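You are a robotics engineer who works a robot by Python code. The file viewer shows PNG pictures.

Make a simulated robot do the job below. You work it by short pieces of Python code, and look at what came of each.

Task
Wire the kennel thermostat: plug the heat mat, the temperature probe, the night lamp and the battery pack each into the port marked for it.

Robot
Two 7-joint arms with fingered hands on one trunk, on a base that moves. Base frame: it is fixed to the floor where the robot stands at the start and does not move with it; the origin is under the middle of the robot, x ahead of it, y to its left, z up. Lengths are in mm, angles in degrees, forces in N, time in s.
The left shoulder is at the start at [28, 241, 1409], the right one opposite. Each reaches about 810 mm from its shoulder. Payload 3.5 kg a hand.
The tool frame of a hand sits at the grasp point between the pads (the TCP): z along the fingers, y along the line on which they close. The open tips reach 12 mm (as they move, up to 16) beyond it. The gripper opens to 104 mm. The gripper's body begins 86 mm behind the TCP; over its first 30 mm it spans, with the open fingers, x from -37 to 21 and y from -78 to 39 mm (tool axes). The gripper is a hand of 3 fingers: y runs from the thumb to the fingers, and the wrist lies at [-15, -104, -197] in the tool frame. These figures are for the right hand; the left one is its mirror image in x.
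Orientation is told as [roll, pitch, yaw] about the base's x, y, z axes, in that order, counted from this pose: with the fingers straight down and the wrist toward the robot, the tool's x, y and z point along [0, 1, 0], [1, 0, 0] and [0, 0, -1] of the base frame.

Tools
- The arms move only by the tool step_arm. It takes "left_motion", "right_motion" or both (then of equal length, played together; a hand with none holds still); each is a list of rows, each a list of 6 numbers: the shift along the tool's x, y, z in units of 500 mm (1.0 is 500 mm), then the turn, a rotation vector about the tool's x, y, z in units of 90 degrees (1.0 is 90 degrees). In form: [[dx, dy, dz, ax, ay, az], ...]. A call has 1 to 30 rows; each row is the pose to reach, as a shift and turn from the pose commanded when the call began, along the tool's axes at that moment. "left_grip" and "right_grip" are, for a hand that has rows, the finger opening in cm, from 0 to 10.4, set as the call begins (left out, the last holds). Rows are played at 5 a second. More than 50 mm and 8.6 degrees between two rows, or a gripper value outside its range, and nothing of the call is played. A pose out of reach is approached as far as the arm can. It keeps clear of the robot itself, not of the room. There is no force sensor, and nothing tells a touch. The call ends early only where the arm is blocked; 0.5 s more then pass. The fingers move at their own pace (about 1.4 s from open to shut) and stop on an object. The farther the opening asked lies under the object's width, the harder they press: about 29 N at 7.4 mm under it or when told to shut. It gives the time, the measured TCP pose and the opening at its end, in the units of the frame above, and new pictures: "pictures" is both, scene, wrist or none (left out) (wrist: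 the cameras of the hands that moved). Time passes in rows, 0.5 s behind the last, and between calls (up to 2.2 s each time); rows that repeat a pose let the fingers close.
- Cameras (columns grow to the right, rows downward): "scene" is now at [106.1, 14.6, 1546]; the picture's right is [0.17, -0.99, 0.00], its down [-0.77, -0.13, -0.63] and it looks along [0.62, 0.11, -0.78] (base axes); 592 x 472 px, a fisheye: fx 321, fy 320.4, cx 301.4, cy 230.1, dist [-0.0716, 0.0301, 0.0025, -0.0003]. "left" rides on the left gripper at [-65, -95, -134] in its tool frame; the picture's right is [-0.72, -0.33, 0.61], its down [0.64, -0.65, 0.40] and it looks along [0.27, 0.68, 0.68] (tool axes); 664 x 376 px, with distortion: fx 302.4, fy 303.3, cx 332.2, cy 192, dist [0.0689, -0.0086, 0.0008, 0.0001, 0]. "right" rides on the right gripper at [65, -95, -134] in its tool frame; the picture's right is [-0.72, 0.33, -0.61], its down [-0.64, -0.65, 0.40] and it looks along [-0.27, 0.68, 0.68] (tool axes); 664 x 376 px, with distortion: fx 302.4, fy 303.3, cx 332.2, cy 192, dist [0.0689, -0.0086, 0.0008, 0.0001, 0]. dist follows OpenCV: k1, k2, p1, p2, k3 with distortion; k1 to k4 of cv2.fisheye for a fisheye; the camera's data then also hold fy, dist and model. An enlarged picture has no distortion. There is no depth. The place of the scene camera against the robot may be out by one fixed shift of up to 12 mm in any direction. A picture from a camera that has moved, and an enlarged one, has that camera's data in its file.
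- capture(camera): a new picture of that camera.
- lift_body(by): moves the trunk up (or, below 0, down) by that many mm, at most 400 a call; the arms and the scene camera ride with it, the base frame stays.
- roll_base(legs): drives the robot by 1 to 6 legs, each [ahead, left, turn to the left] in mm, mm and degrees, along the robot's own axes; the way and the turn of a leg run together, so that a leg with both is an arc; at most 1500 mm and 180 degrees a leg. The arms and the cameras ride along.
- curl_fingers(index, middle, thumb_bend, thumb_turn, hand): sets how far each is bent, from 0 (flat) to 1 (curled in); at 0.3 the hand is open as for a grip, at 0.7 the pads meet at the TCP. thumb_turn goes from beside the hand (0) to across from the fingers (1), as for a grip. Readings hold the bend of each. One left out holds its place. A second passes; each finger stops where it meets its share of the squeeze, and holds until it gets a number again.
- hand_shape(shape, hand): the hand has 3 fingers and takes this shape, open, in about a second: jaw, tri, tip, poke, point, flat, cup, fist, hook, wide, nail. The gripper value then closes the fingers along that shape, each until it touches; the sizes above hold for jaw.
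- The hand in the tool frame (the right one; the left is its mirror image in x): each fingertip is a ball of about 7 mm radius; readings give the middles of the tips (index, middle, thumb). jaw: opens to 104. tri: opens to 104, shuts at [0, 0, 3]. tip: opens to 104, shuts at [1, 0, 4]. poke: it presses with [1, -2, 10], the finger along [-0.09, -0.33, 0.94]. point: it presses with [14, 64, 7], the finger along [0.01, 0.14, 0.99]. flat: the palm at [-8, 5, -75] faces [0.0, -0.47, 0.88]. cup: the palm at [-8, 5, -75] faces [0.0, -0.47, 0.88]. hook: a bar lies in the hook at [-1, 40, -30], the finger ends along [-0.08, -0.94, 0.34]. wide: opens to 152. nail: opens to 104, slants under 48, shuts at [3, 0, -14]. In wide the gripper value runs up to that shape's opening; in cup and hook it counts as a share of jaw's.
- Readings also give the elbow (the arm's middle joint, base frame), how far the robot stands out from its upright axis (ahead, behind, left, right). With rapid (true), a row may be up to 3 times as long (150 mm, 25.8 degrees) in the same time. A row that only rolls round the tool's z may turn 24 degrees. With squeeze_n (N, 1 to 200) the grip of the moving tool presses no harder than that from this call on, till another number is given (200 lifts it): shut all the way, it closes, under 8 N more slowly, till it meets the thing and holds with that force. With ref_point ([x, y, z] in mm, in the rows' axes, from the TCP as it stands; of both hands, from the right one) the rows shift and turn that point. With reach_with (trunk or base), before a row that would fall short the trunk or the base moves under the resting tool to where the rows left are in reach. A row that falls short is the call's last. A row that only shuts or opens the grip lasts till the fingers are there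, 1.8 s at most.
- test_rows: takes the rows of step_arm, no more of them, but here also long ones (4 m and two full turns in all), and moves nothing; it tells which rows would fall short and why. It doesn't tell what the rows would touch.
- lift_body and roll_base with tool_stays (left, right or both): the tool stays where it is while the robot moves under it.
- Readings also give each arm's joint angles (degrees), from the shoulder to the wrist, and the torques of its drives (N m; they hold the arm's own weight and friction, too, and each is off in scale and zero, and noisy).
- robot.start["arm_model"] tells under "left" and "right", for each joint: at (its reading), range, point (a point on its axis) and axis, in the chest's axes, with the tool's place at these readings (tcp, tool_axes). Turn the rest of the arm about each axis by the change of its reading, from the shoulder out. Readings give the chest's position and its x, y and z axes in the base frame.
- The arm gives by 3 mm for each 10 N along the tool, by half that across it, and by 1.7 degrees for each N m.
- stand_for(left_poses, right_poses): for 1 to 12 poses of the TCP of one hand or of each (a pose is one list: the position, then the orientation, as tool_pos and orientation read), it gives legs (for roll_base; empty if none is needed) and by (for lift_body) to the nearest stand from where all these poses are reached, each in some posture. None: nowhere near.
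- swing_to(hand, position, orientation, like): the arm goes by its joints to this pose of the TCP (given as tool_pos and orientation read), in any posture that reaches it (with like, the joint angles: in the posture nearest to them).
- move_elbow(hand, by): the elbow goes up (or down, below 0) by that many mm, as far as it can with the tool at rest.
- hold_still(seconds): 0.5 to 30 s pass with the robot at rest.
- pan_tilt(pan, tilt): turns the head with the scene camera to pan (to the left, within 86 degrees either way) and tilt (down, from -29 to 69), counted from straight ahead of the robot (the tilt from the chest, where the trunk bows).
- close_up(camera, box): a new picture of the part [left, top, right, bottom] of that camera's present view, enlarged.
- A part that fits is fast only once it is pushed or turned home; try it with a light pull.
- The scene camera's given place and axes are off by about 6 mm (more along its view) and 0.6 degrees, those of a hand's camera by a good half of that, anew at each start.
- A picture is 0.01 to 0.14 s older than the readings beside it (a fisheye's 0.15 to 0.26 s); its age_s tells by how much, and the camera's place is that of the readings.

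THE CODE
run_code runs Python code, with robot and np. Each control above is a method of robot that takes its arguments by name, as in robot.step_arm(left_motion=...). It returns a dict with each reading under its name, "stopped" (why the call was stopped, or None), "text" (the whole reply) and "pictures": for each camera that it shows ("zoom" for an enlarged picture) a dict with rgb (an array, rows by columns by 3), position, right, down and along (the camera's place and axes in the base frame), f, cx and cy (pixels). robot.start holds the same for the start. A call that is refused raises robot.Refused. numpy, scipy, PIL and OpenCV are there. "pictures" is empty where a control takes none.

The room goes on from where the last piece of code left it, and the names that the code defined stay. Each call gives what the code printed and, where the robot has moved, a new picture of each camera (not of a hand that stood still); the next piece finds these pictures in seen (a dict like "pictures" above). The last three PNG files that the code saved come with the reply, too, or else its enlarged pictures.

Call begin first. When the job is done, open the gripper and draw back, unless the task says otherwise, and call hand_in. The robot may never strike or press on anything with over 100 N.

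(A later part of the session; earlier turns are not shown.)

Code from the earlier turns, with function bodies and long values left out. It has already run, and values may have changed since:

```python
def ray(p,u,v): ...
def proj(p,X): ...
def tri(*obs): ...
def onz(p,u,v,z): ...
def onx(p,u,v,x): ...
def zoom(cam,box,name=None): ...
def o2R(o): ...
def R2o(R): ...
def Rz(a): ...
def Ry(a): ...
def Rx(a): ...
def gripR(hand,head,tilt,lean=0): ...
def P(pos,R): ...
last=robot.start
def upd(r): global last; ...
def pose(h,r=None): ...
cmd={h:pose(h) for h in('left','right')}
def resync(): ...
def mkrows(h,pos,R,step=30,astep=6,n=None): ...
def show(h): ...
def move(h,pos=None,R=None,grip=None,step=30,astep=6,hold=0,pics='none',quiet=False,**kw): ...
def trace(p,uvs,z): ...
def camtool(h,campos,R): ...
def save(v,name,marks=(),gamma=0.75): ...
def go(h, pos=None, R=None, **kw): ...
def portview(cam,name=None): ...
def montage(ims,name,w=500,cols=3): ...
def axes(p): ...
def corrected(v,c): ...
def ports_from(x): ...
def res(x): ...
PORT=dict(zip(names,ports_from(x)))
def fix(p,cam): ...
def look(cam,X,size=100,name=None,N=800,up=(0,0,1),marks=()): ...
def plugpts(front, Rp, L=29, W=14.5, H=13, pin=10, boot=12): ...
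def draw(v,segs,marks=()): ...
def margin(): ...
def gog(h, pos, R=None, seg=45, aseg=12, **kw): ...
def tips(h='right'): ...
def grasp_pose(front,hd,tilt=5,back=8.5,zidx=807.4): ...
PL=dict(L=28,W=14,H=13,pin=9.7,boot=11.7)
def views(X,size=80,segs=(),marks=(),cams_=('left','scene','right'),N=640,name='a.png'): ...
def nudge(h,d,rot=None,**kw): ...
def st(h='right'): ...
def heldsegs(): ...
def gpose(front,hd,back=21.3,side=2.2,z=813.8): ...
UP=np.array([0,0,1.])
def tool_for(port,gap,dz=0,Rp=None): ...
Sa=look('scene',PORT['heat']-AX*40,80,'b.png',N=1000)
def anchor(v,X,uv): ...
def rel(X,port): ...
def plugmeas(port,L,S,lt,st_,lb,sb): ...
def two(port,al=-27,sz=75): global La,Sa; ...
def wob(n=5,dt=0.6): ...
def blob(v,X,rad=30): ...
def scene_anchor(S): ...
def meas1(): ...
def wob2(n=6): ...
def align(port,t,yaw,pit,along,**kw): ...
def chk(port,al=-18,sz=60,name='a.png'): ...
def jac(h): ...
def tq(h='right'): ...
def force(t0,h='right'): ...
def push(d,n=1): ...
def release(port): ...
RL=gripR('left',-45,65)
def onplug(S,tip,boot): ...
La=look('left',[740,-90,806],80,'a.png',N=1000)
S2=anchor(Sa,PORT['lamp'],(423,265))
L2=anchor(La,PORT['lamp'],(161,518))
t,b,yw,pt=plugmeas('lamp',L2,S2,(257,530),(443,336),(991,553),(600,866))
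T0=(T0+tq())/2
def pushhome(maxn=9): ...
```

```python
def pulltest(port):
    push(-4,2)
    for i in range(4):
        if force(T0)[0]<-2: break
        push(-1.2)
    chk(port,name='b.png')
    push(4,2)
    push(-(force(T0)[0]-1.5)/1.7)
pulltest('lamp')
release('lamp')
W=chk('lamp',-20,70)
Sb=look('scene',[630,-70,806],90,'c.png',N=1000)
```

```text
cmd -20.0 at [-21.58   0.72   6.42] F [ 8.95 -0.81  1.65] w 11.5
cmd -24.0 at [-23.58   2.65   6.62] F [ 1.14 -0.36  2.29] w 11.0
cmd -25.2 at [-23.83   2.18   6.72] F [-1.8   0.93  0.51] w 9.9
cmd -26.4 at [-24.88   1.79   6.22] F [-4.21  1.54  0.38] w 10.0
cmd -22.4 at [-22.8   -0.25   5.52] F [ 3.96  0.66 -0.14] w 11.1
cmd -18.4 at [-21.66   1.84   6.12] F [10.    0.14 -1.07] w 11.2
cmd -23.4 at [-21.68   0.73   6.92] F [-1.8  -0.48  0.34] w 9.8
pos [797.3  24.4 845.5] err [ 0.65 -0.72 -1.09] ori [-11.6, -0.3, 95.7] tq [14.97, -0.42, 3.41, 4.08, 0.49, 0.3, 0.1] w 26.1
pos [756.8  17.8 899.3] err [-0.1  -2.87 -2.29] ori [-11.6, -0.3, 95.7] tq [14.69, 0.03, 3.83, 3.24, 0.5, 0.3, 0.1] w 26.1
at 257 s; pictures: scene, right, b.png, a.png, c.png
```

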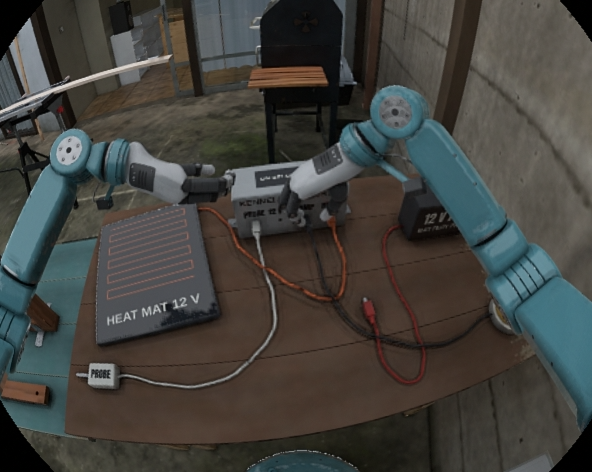

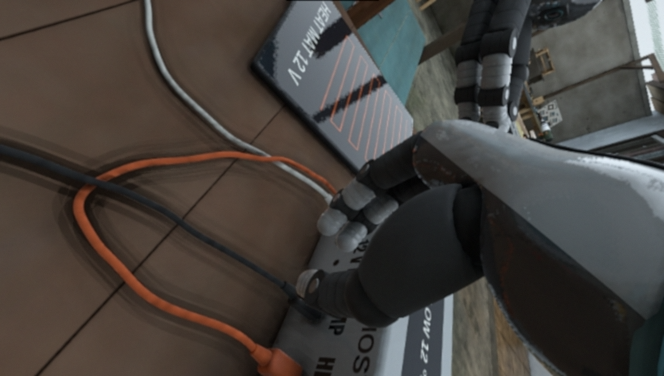

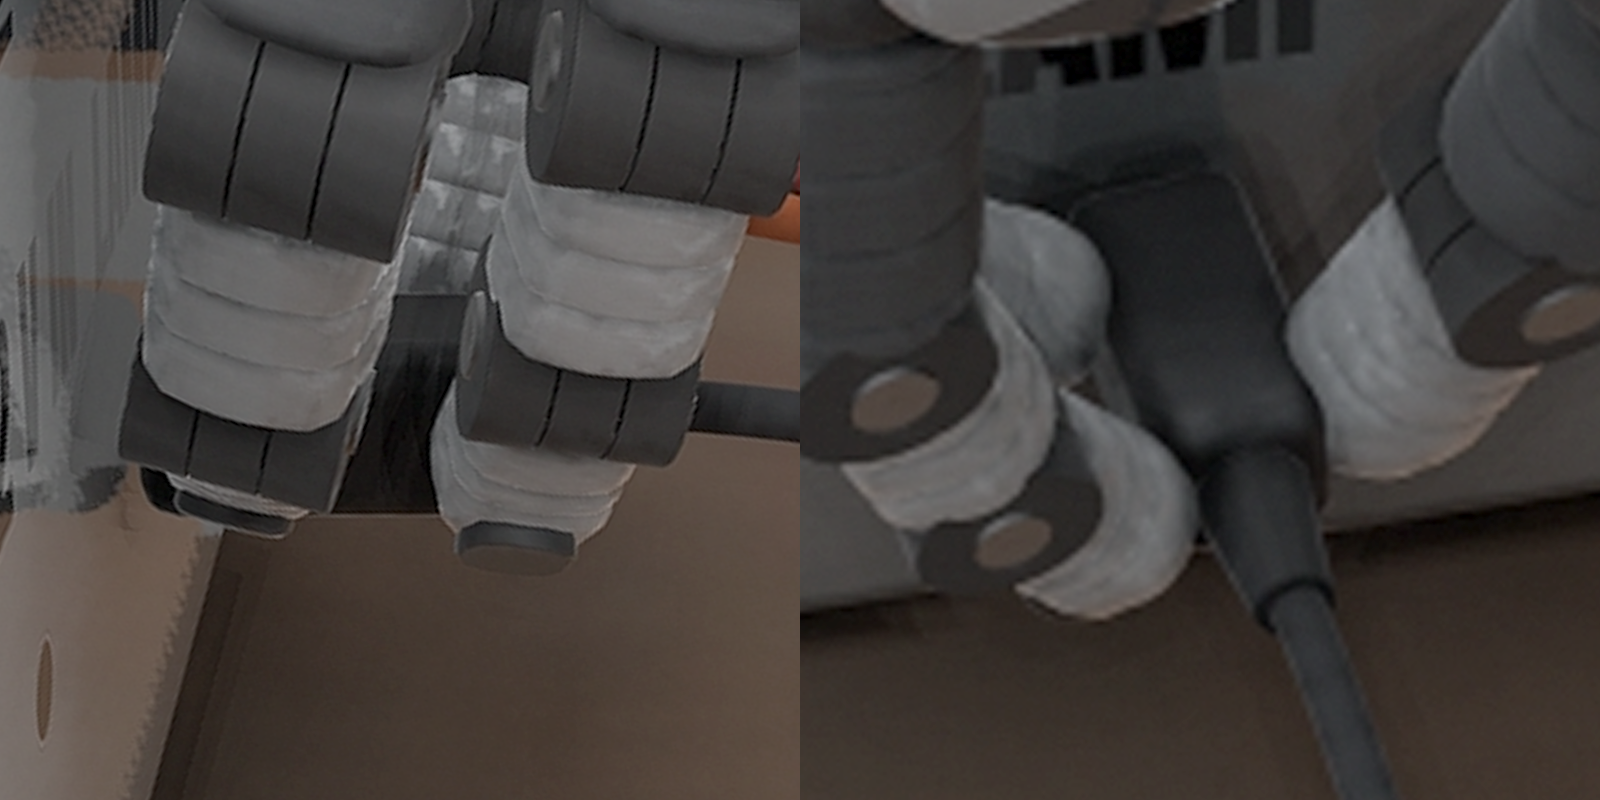

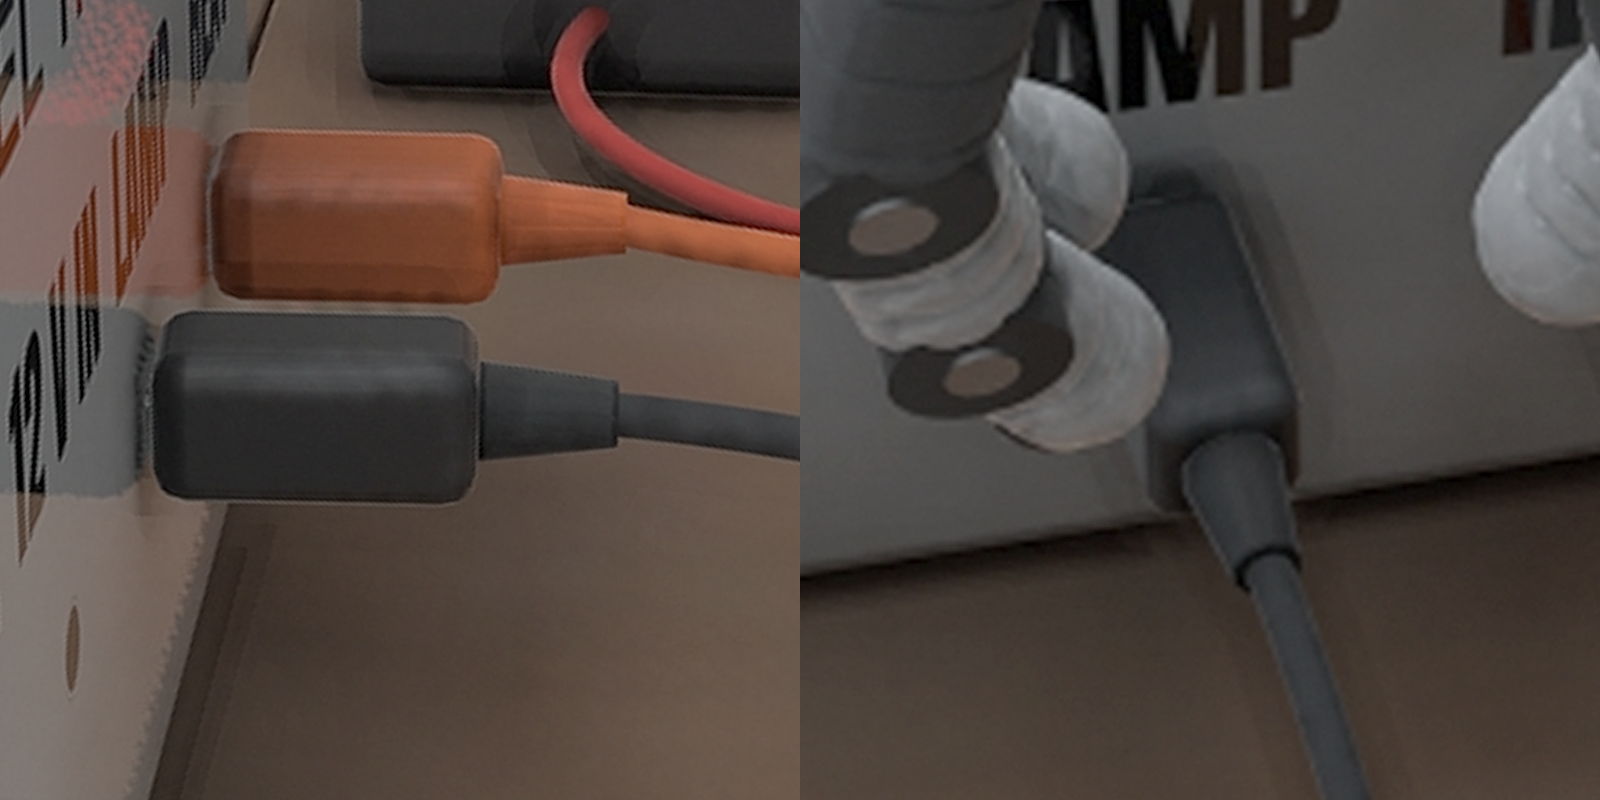

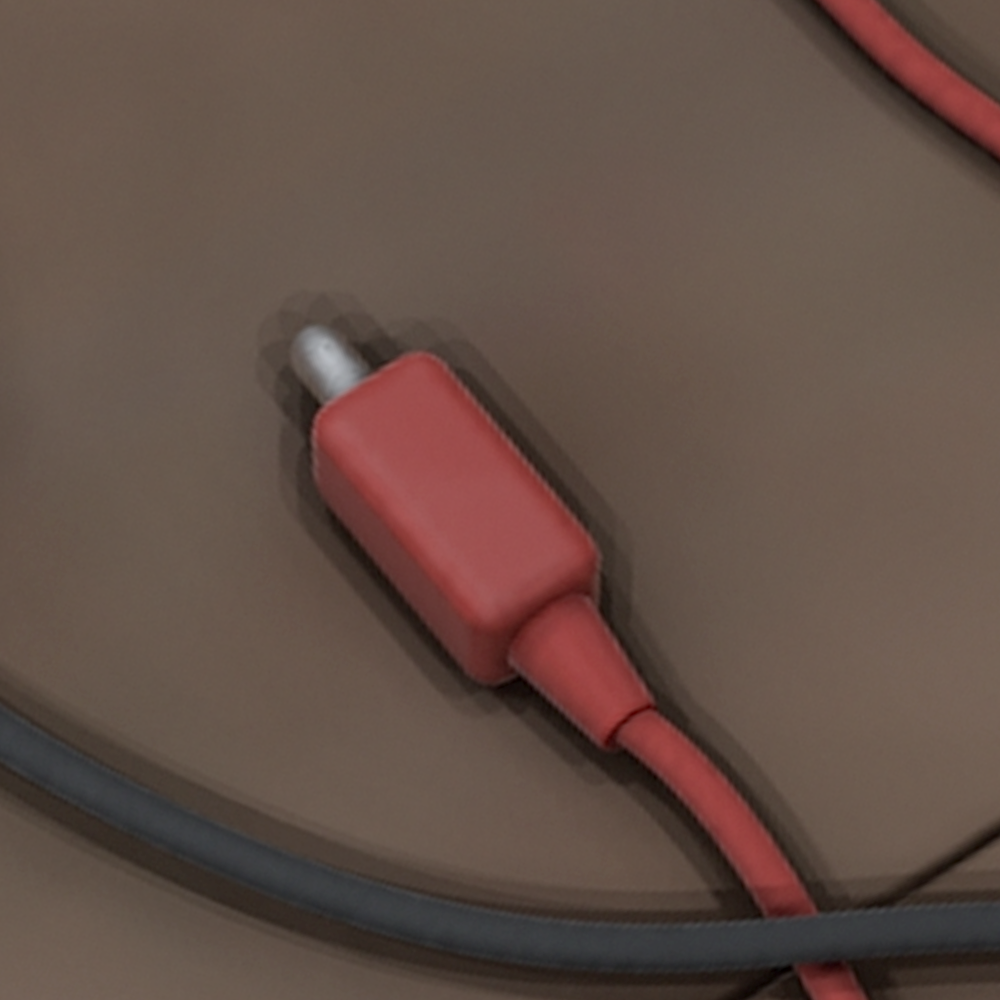

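```python
rf,rh=onplug(Sb,(320,352),(630,729))
nudge('right',[-25,0,10],step=12,quiet=True)
r=upd(robot.lift_body(by=130,tool_stays='both'));upd(robot.hold_still(seconds=1));resync();show('right');print(margin())
gR=gripR('right',rh,8);gp=gpose(rf,rh,back=22,side=2.5)
gog('right',gp+[20,20,70],gR,seg=30,grip=2.5)
gog('right',gp+[0,0,8],gR,seg=20,step=10,hold=1);st()
go('left',camtool('left',[660,335,975],gripR('left',-50,65)),gripR('left',-50,65))
W=views(gp+[0,0,-5],60,plugpts(rf,Rz(rh),**PL),tips())
```

```text
front [643.51 -64.16 805.9 ] hd 6.646243801045993 len 48.05926582558174
right [733.0, 18.8, 909.0] [-11.6, -0.3, 95.7] w 26.1 J [50.6, 14.9, -41.9, 73.6, 67.0, -75.0, -66.4] elb [479.8, -230.4, 1069.3] out [606.0, 240.0, 434.0, 375.0]
147.60000000000002
right [639.5, -45.8, 887.6] [-8.0, -0.1, 96.6] w 26.1 J [35.8, 30.3, -38.7, 97.3, 70.5, -77.2, -61.3] elb [413.7, -306.4, 1040.9] out [606.0, 240.0, 434.0, 454.0]
  err [-1.86 -1.57  3.8 ] 0.11
  wall margin 69
right [622.0, -62.9, 820.6] [-7.9, -0.1, 96.7] w 26.1 J [29.2, 31.3, -39.5, 92.0, 69.8, -70.0, -70.0] elb [384.5, -311.5, 1024.0] out [606.0, 240.0, 434.0, 459.0]
  err [ 0.64  1.33 -1.2 ] 0.15
  wall margin 64
pos [622.  -62.9 820.6] err [ 0.64  1.33 -1.2 ] ori [-7.9, -0.1, 96.7] tq [10.06, 3.16, 3.72, 3.94, 0.6, 0.24, 0.08] w 26.1
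left [683.7, 158.3, 978.0] [65.0, 0.0, -140.1] w 29.7 J [35.3, 35.9, -35.0, 91.6, 109.5, -66.1, -145.3] elb [399.3, 474.2, 1054.0] out [513.0, 240.0, 481.0, 459.0]
  err [ 0.75 -1.56  0.72] 0.1
at 269 s; pictures: scene, right, left, a.png
```

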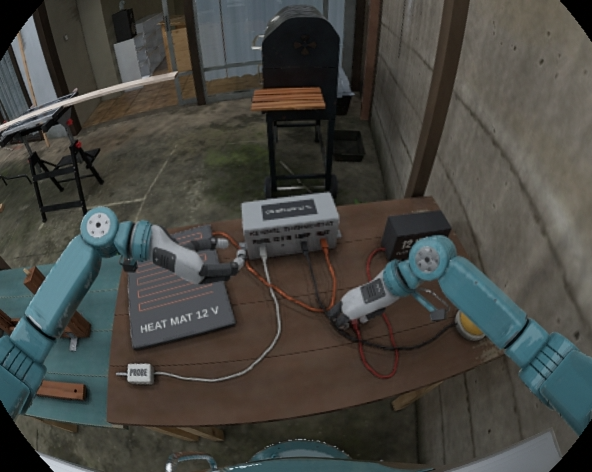

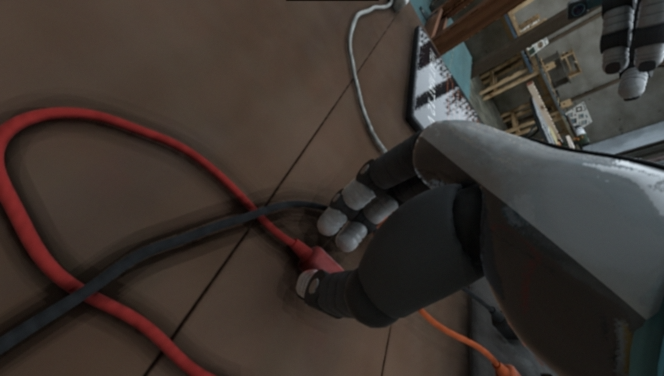

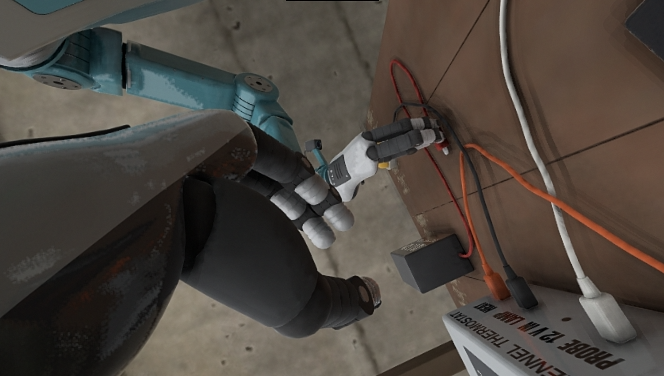

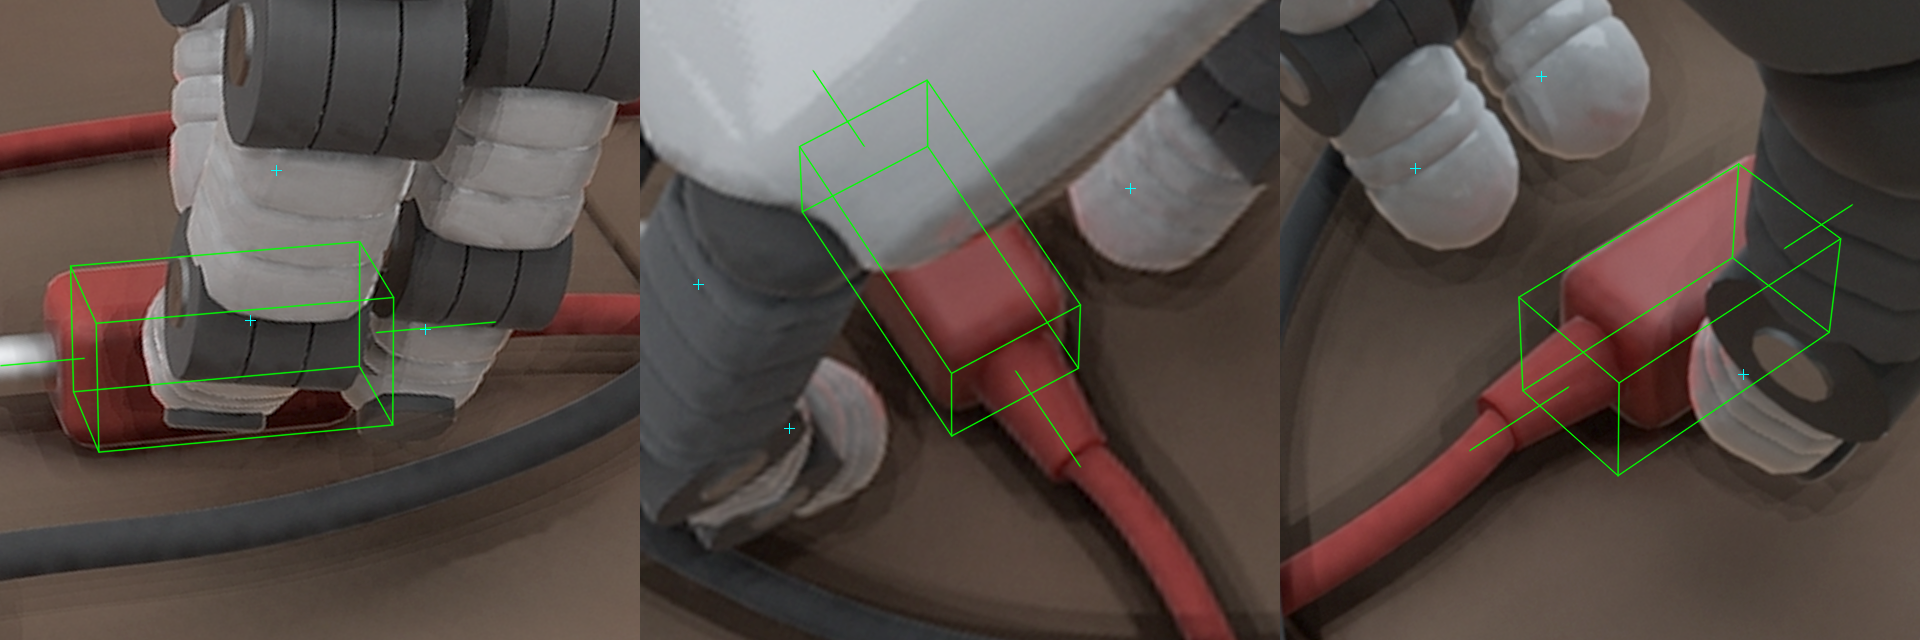

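```python
nudge('right',Rz(rh)@[1.5,-2.4,0],quiet=True)
nudge('right',[0,0,-5.0],step=3,hold=2,quiet=True);st()
nudge('right',[0,0,-1.5],hold=1,quiet=True);st()
W=views(gp+[0,0,-5],60,plugpts(rf,Rz(rh),**PL),tips())
```

```text
pos [624.7 -65.2 813.9] err [ 1.57  1.24 -2.9 ] ori [-7.9, -0.1, 96.7] tq [9.59, 2.58, 3.61, 4.4, 0.54, 0.17, 0.11] w 26.1
pos [625.2 -66.1 813.3] err [ 2.07  0.34 -2.  ] ori [-7.9, -0.1, 96.7] tq [9.32, 2.42, 3.32, 3.96, 0.5, 0.17, 0.09] w 26.1
at 271 s; pictures: scene, right, a.png
```

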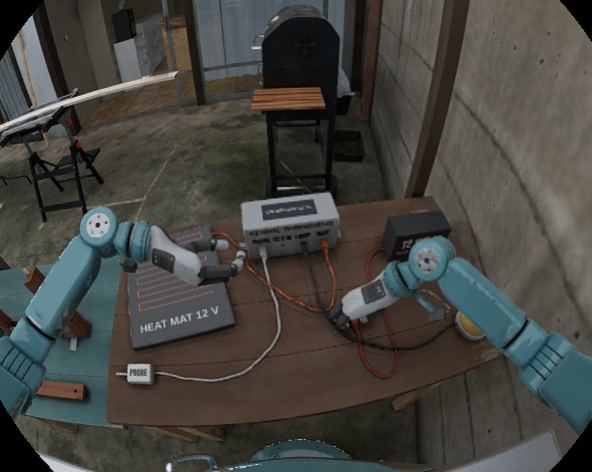

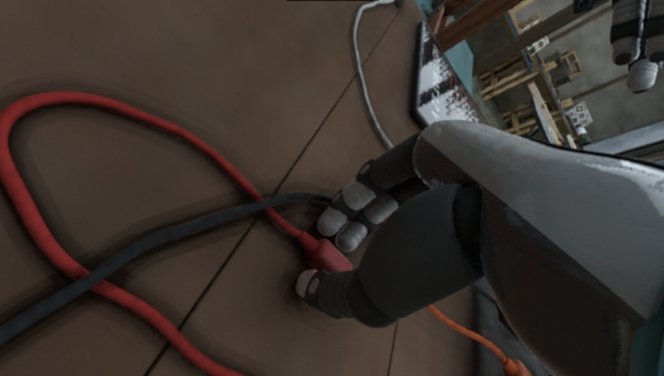

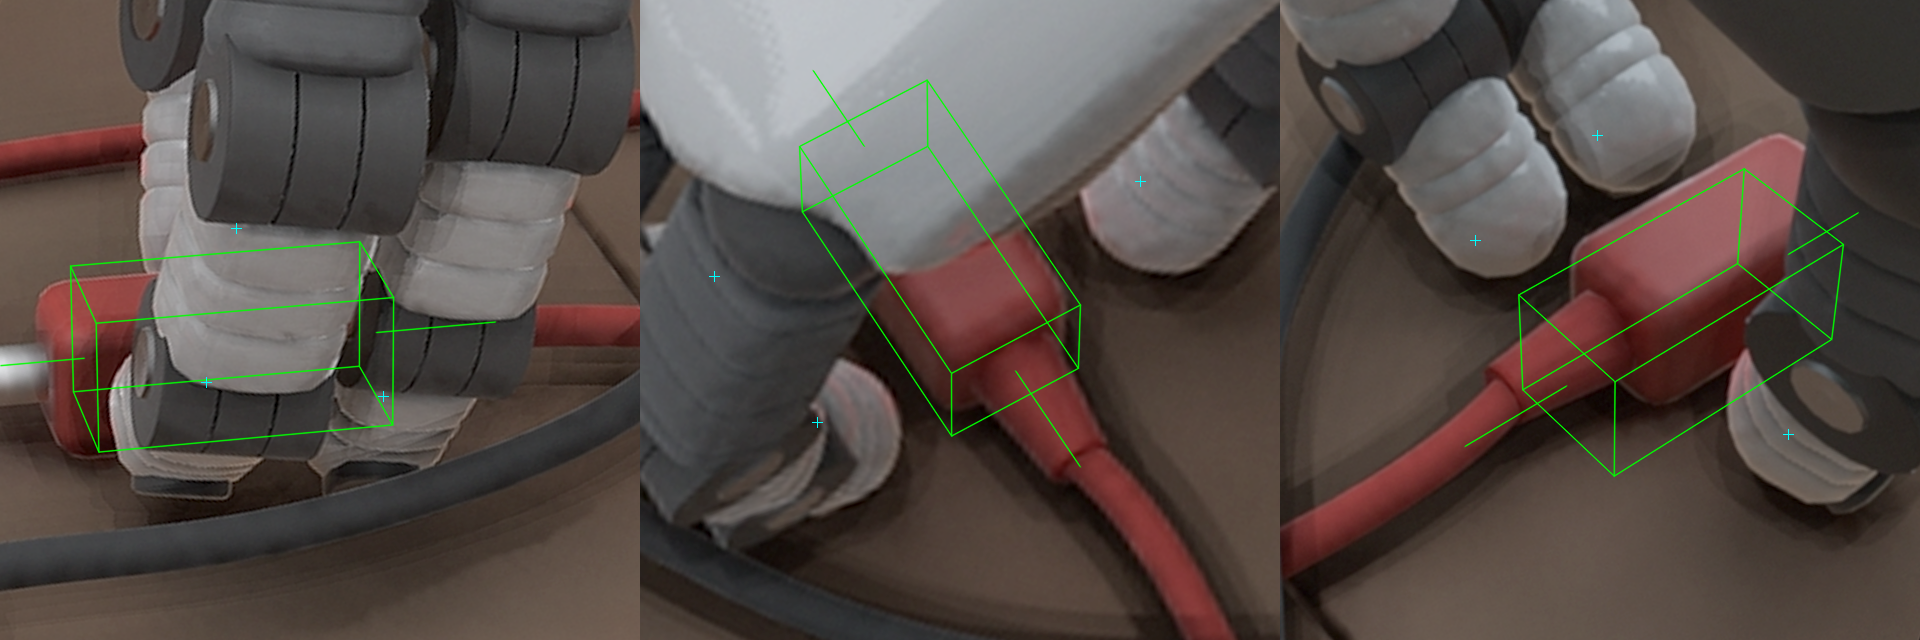

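```python
nudge('right',Rz(rh)@[0,1.5,0.4],hold=1,quiet=True);st()
nudge('right',[0,0,0],grip=1.6,hold=3,quiet=True);st()
nudge('right',[0,0,0],grip=0.0,hold=5,quiet=True,squeeze_n=20);st()
print(last['right_fingertips'])
p,R=pose('right');Fh=np.array([-20.5,-1.0,10.5]);Rh=R.T@Rz(rh)
nudge('right',[15,0,12],step=4,hold=2,quiet=True);st();print(margin())
W=views(cmd['right'][0]+[3,0,-5],70,heldsegs(),tips())
```

```text
pos [624.5 -62.8 813.3] err [ 1.54  2.15 -2.4 ] ori [-7.9, -0.1, 96.7] tq [8.98, 2.44, 2.99, 3.64, 0.5, 0.05, 0.08] w 24.6
pos [624.3 -62.8 812.8] err [ 1.34  2.15 -2.9 ] ori [-7.9, -0.1, 96.7] tq [9.65, 2.91, 3.48, 4.06, 0.47, 0.14, 0.11] w 17.8
pos [624.7 -62.1 812.7] err [ 1.74  2.85 -3.  ] ori [-7.9, -0.1, 96.7] tq [9.98, 2.5, 3.56, 4.1, 0.5, 0.22, 0.11] w 13.8
[[5.5, 11.8, 3.0], [-11.5, 12.9, 3.4], [-0.2, -11.4, 1.7]]
pos [639.  -62.2 826.4] err [ 1.04  2.75 -1.3 ] ori [-7.9, -0.1, 96.7] tq [10.6, 2.35, 3.54, 4.34, 0.46, 0.24, 0.15] w 13.8
69.60000000000002
at 276 s; pictures: scene, right, a.png
```

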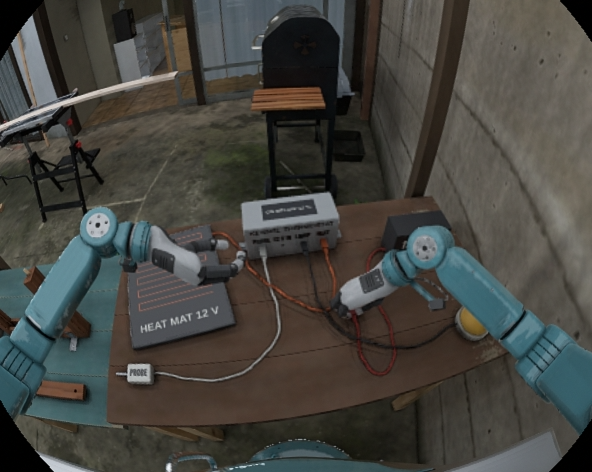

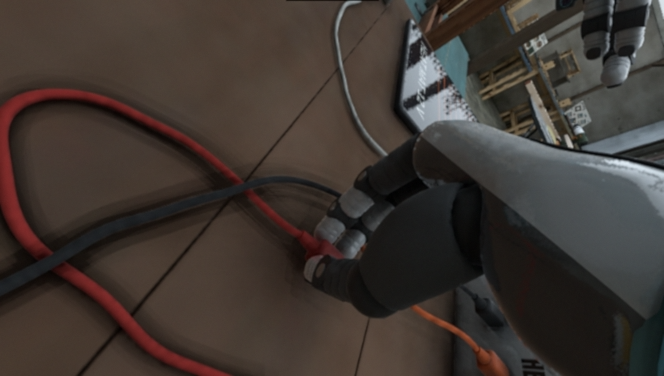

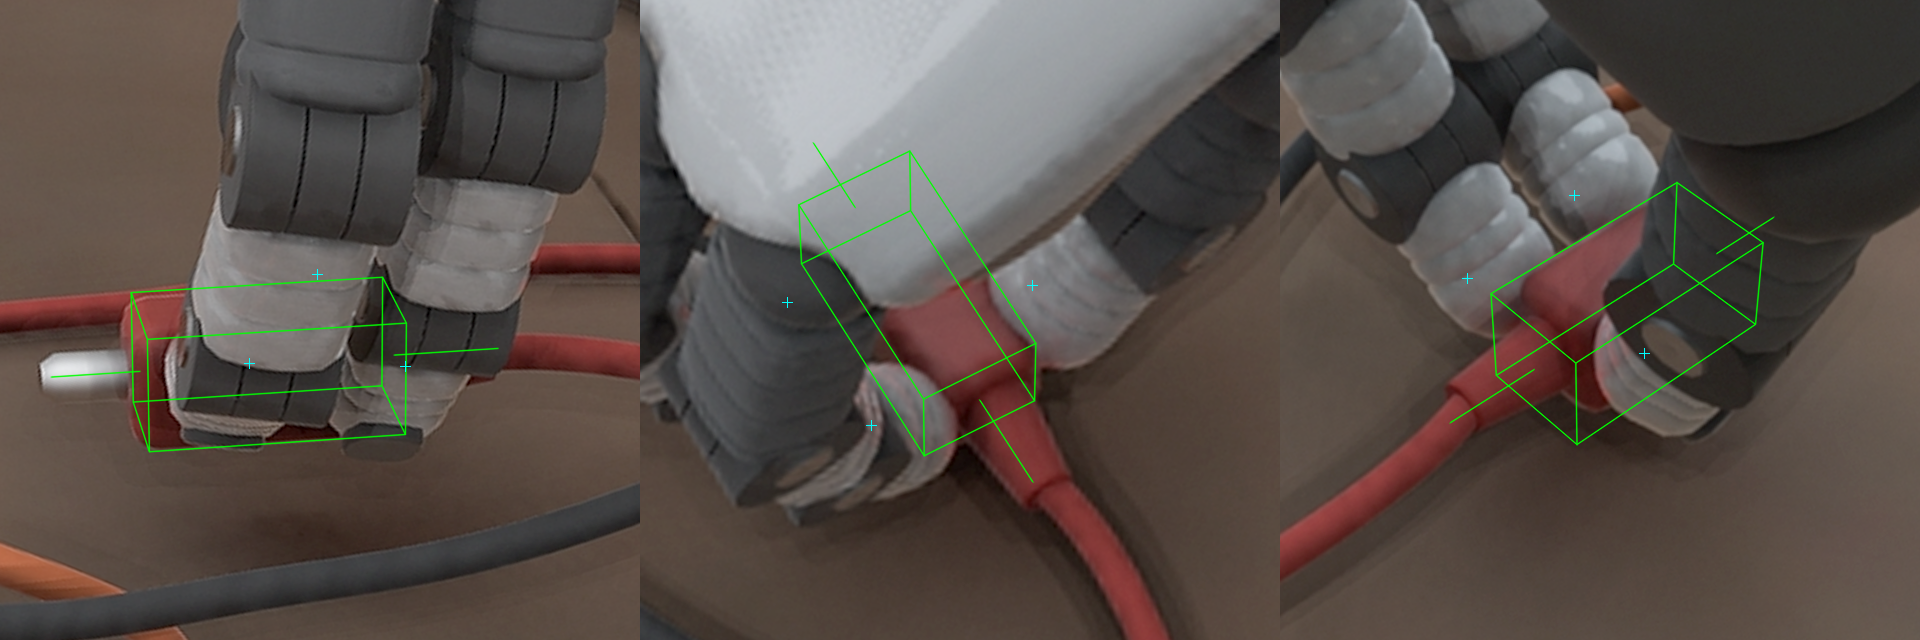

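```python
go('left',camtool('left',[732,385,985],RL),RL,quiet=True)
gog('right',[700,-82,835],gripR('right',0,8),step=6,astep=1.5)
gog('right',[778,-90,838],step=6)
gog('right',[778,-80,925],step=6)
Sb=look('scene',[650,-100,806],420,'b.png',N=900)
```

```text
right [700.7, -82.8, 834.7] [-7.7, 0.2, 90.2] w 13.8 J [39.3, 26.5, -37.8, 75.8, 71.3, -71.1, -72.6] elb [428.5, -287.4, 1048.5] out [598.0, 240.0, 460.0, 435.0]
  err [ 0.7 -0.8 -0.3] 0.41
  wall margin 88
right [776.3, -90.2, 838.0] [-8.3, 0.3, 89.7] w 13.8 J [54.2, 16.1, -37.3, 44.7, 73.5, -71.2, -88.0] elb [490.9, -235.8, 1086.0] out [608.0, 240.0, 460.0, 378.0]
  err [-1.7 -0.2  0. ] 0.52
  wall margin 145
right [780.3, -81.3, 924.7] [-8.0, -0.3, 90.0] w 13.8 J [57.3, 19.7, -36.3, 58.9, 73.3, -79.9, -75.2] elb [497.9, -256.1, 1099.7] out [618.0, 240.0, 460.0, 399.0]
  err [ 2.3 -1.3 -0.3] 0.3
  wall margin 124
at 289 s; pictures: scene, right, left, b.png
```

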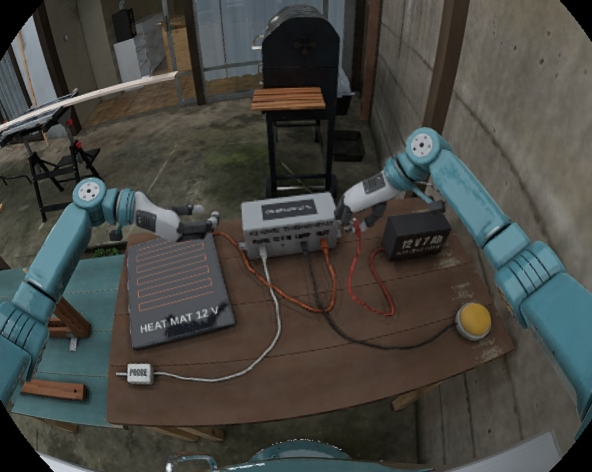

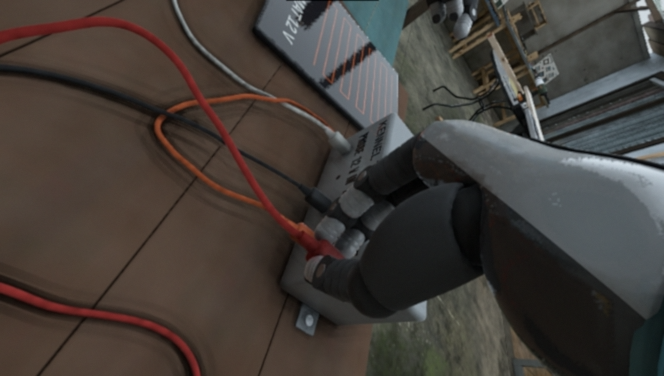

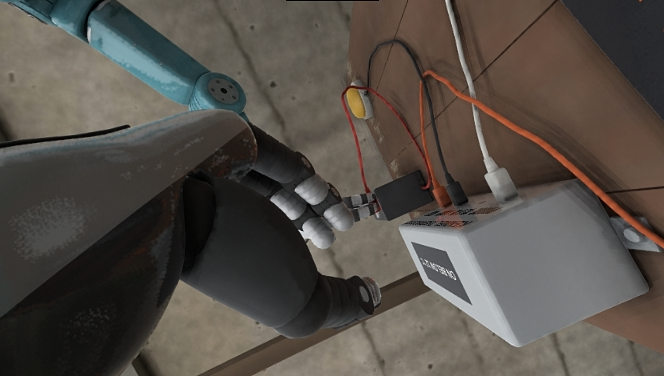

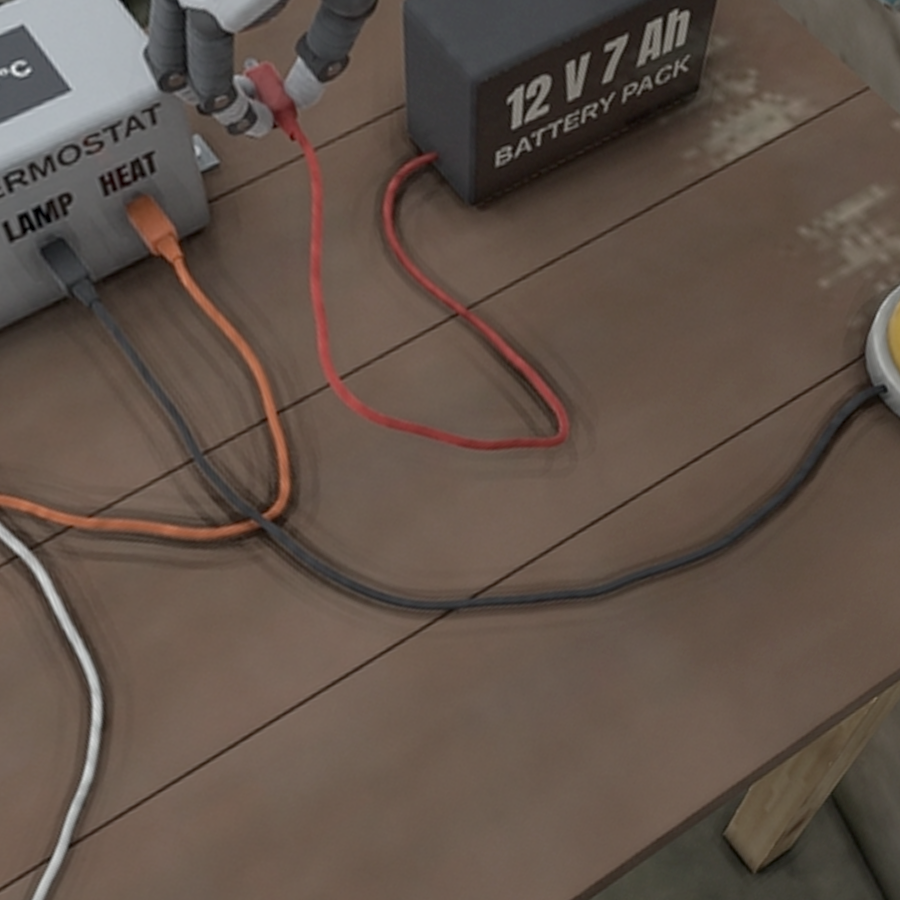

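```python
CUR='12v'
tp,tR=tool_for('12v',18);print(tp,R2o(tR))
gog('right',[750,0,925],tR,step=7,astep=1.5)
gog('right',[748,66,915],tR,step=7,astep=1.5)
r=upd(robot.lift_body(by=-110,tool_stays='both'));upd(robot.hold_still(seconds=1));resync();show('right');show('left')
gog('right',tp+UP*20,tR,step=6,astep=1.5)
go('right',tp,tR,step=5,hold=2)
go('left',camtool('left',[735,365,985],RL),RL,quiet=True)
upd(robot.hold_still(seconds=1.0));st();print(last['right_fingertips'])
two('12v',-32,85)
```

```text
[765.68  67.55 846.87] [-7.9  -0.1  96.44]
right [747.0, 0.7, 925.2] [-7.9, -0.1, 96.8] w 13.8 J [55.9, 13.7, -40.2, 65.4, 70.5, -80.4, -70.0] elb [499.3, -222.9, 1090.0] out [598.0, 240.0, 460.0, 369.0]
  err [-3.   0.7  0.2] 0.36
  wall margin 154
right [750.6, 67.0, 912.7] [-7.8, -0.1, 96.4] w 13.9 J [57.7, 4.8, -43.1, 57.9, 66.5, -75.6, -68.0] elb [507.8, -175.1, 1095.2] out [600.0, 240.0, 460.0, 322.0]
  err [ 2.6  1.  -2.3] 0.11
  wall margin 201
right [750.3, 66.0, 912.7] [-7.8, -0.1, 96.4] w 13.5 J [66.7, 9.4, -41.2, 78.3, 68.8, -87.6, -50.8] elb [547.5, -199.2, 1006.6] out [601.0, 240.0, 500.0, 344.0]
left [769.0, 213.7, 987.2] [65.0, -0.1, -134.9] w 29.7 J [55.1, 40.2, -31.0, 88.8, 113.9, -72.3, -133.0] elb [468.2, 495.0, 1000.0] out [601.0, 240.0, 500.0, 344.0]
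right [765.3, 68.0, 868.5] [-7.7, -0.1, 96.4] w 12.8 J [64.7, 7.7, -42.5, 70.4, 67.4, -82.5, -57.6] elb [540.7, -193.3, 995.8] out [617.0, 240.0, 500.0, 336.0]
  err [-0.38  0.45  1.63] 0.2
  wall margin 187
right [766.0, 65.7, 845.7] [-8.3, -0.1, 96.2] w 13.0 J [62.9, 7.8, -42.9, 69.0, 66.5, -80.1, -60.0] elb [536.7, -191.8, 987.1] out [617.0, 240.0, 500.0, 337.0]
  err [ 0.32 -1.85 -1.17] 0.47
pos [765.9  65.9 845.9] err [ 0.22 -1.65 -0.97] ori [-8.2, -0.1, 96.4] tq [14.72, -1.23, 3.46, 4.1, 0.49, 0.27, 0.09] w 13.0
[[5.1, 12.4, 2.5], [-11.0, 13.5, 2.9], [-0.2, -11.4, 1.7]]
port in left [125.01 491.3 ] in scene [464.94 229.39]
at 304 s; pictures: scene, right, left, a.png, b.png
```

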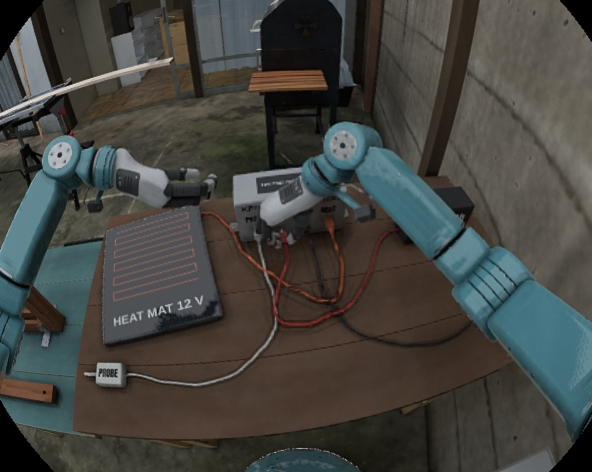

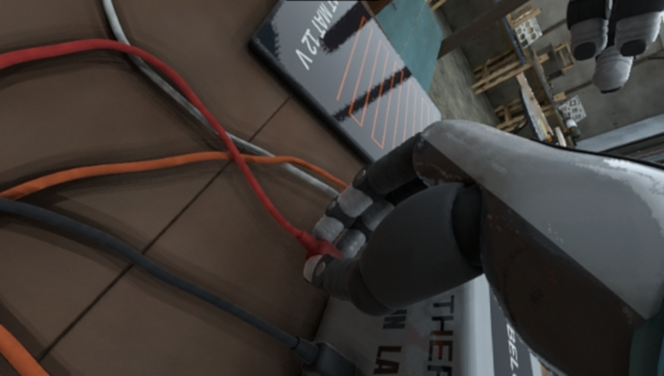

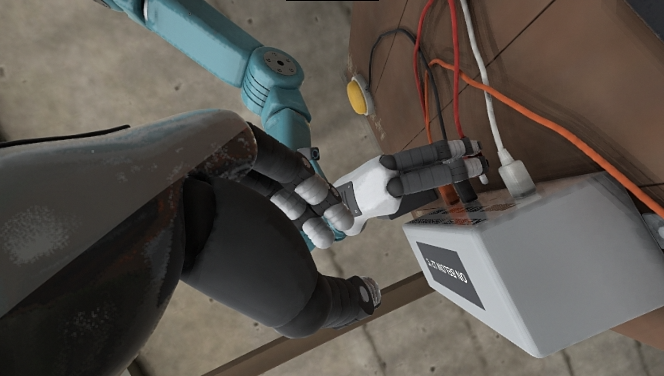

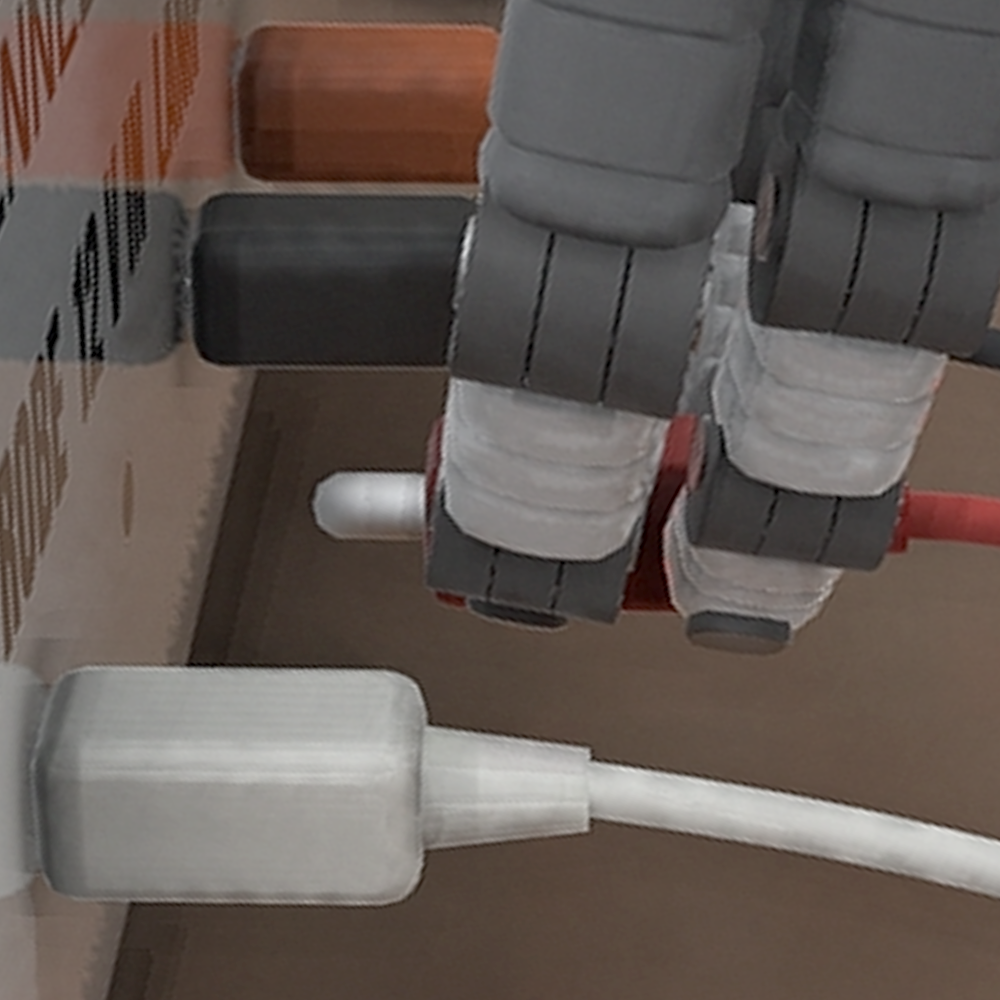

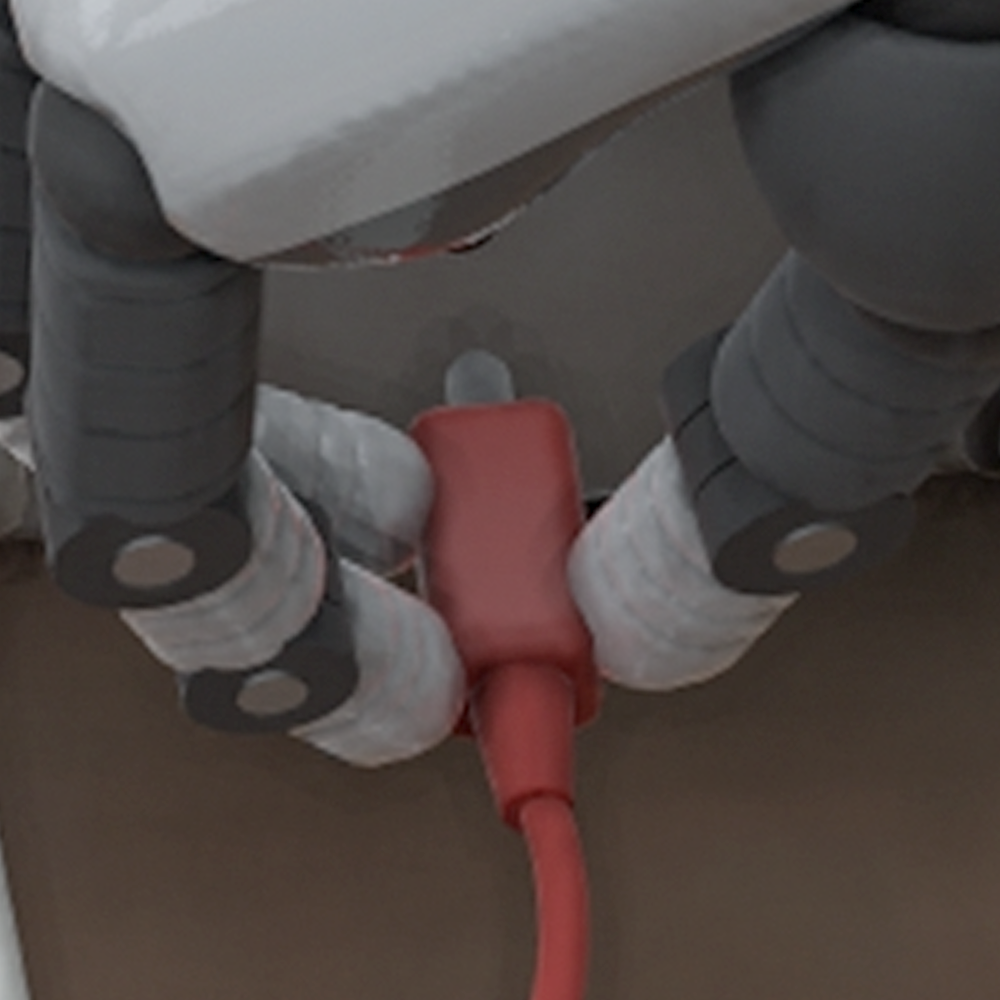

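```python
S2=anchor(Sa,PORT['12v'],(461,230));L2=anchor(La,PORT['12v'],(128,499))
t,b,yw,pt=plugmeas('12v',L2,S2,(346,505),(479,383),(906,517),(539,812))
align('12v',t,yw*0.7,pt*0.7,-6.0);st()
upd(robot.hold_still(seconds=0.6))
two('12v',-22,65)
```

```text
tipc [-18.6    0.18   0.07] [0.1, 0.1] boot [-66.2   -0.3   -0.24] [0.0, 0.0] len 47.6 yaw 0.6 pitch(up) 0.4
shift [12.62  0.04  0.07]
pos [778.2  69.2 847.1] err [-0.02  0.21  0.16] ori [-7.6, -0.1, 95.9] tq [14.67, -0.78, 3.18, 4.37, 0.51, 0.29, 0.11] w 13.0
port in left [163.79 486.97] in scene [468.86 256.7 ]
at 307 s; pictures: scene, right, a.png, b.png
```

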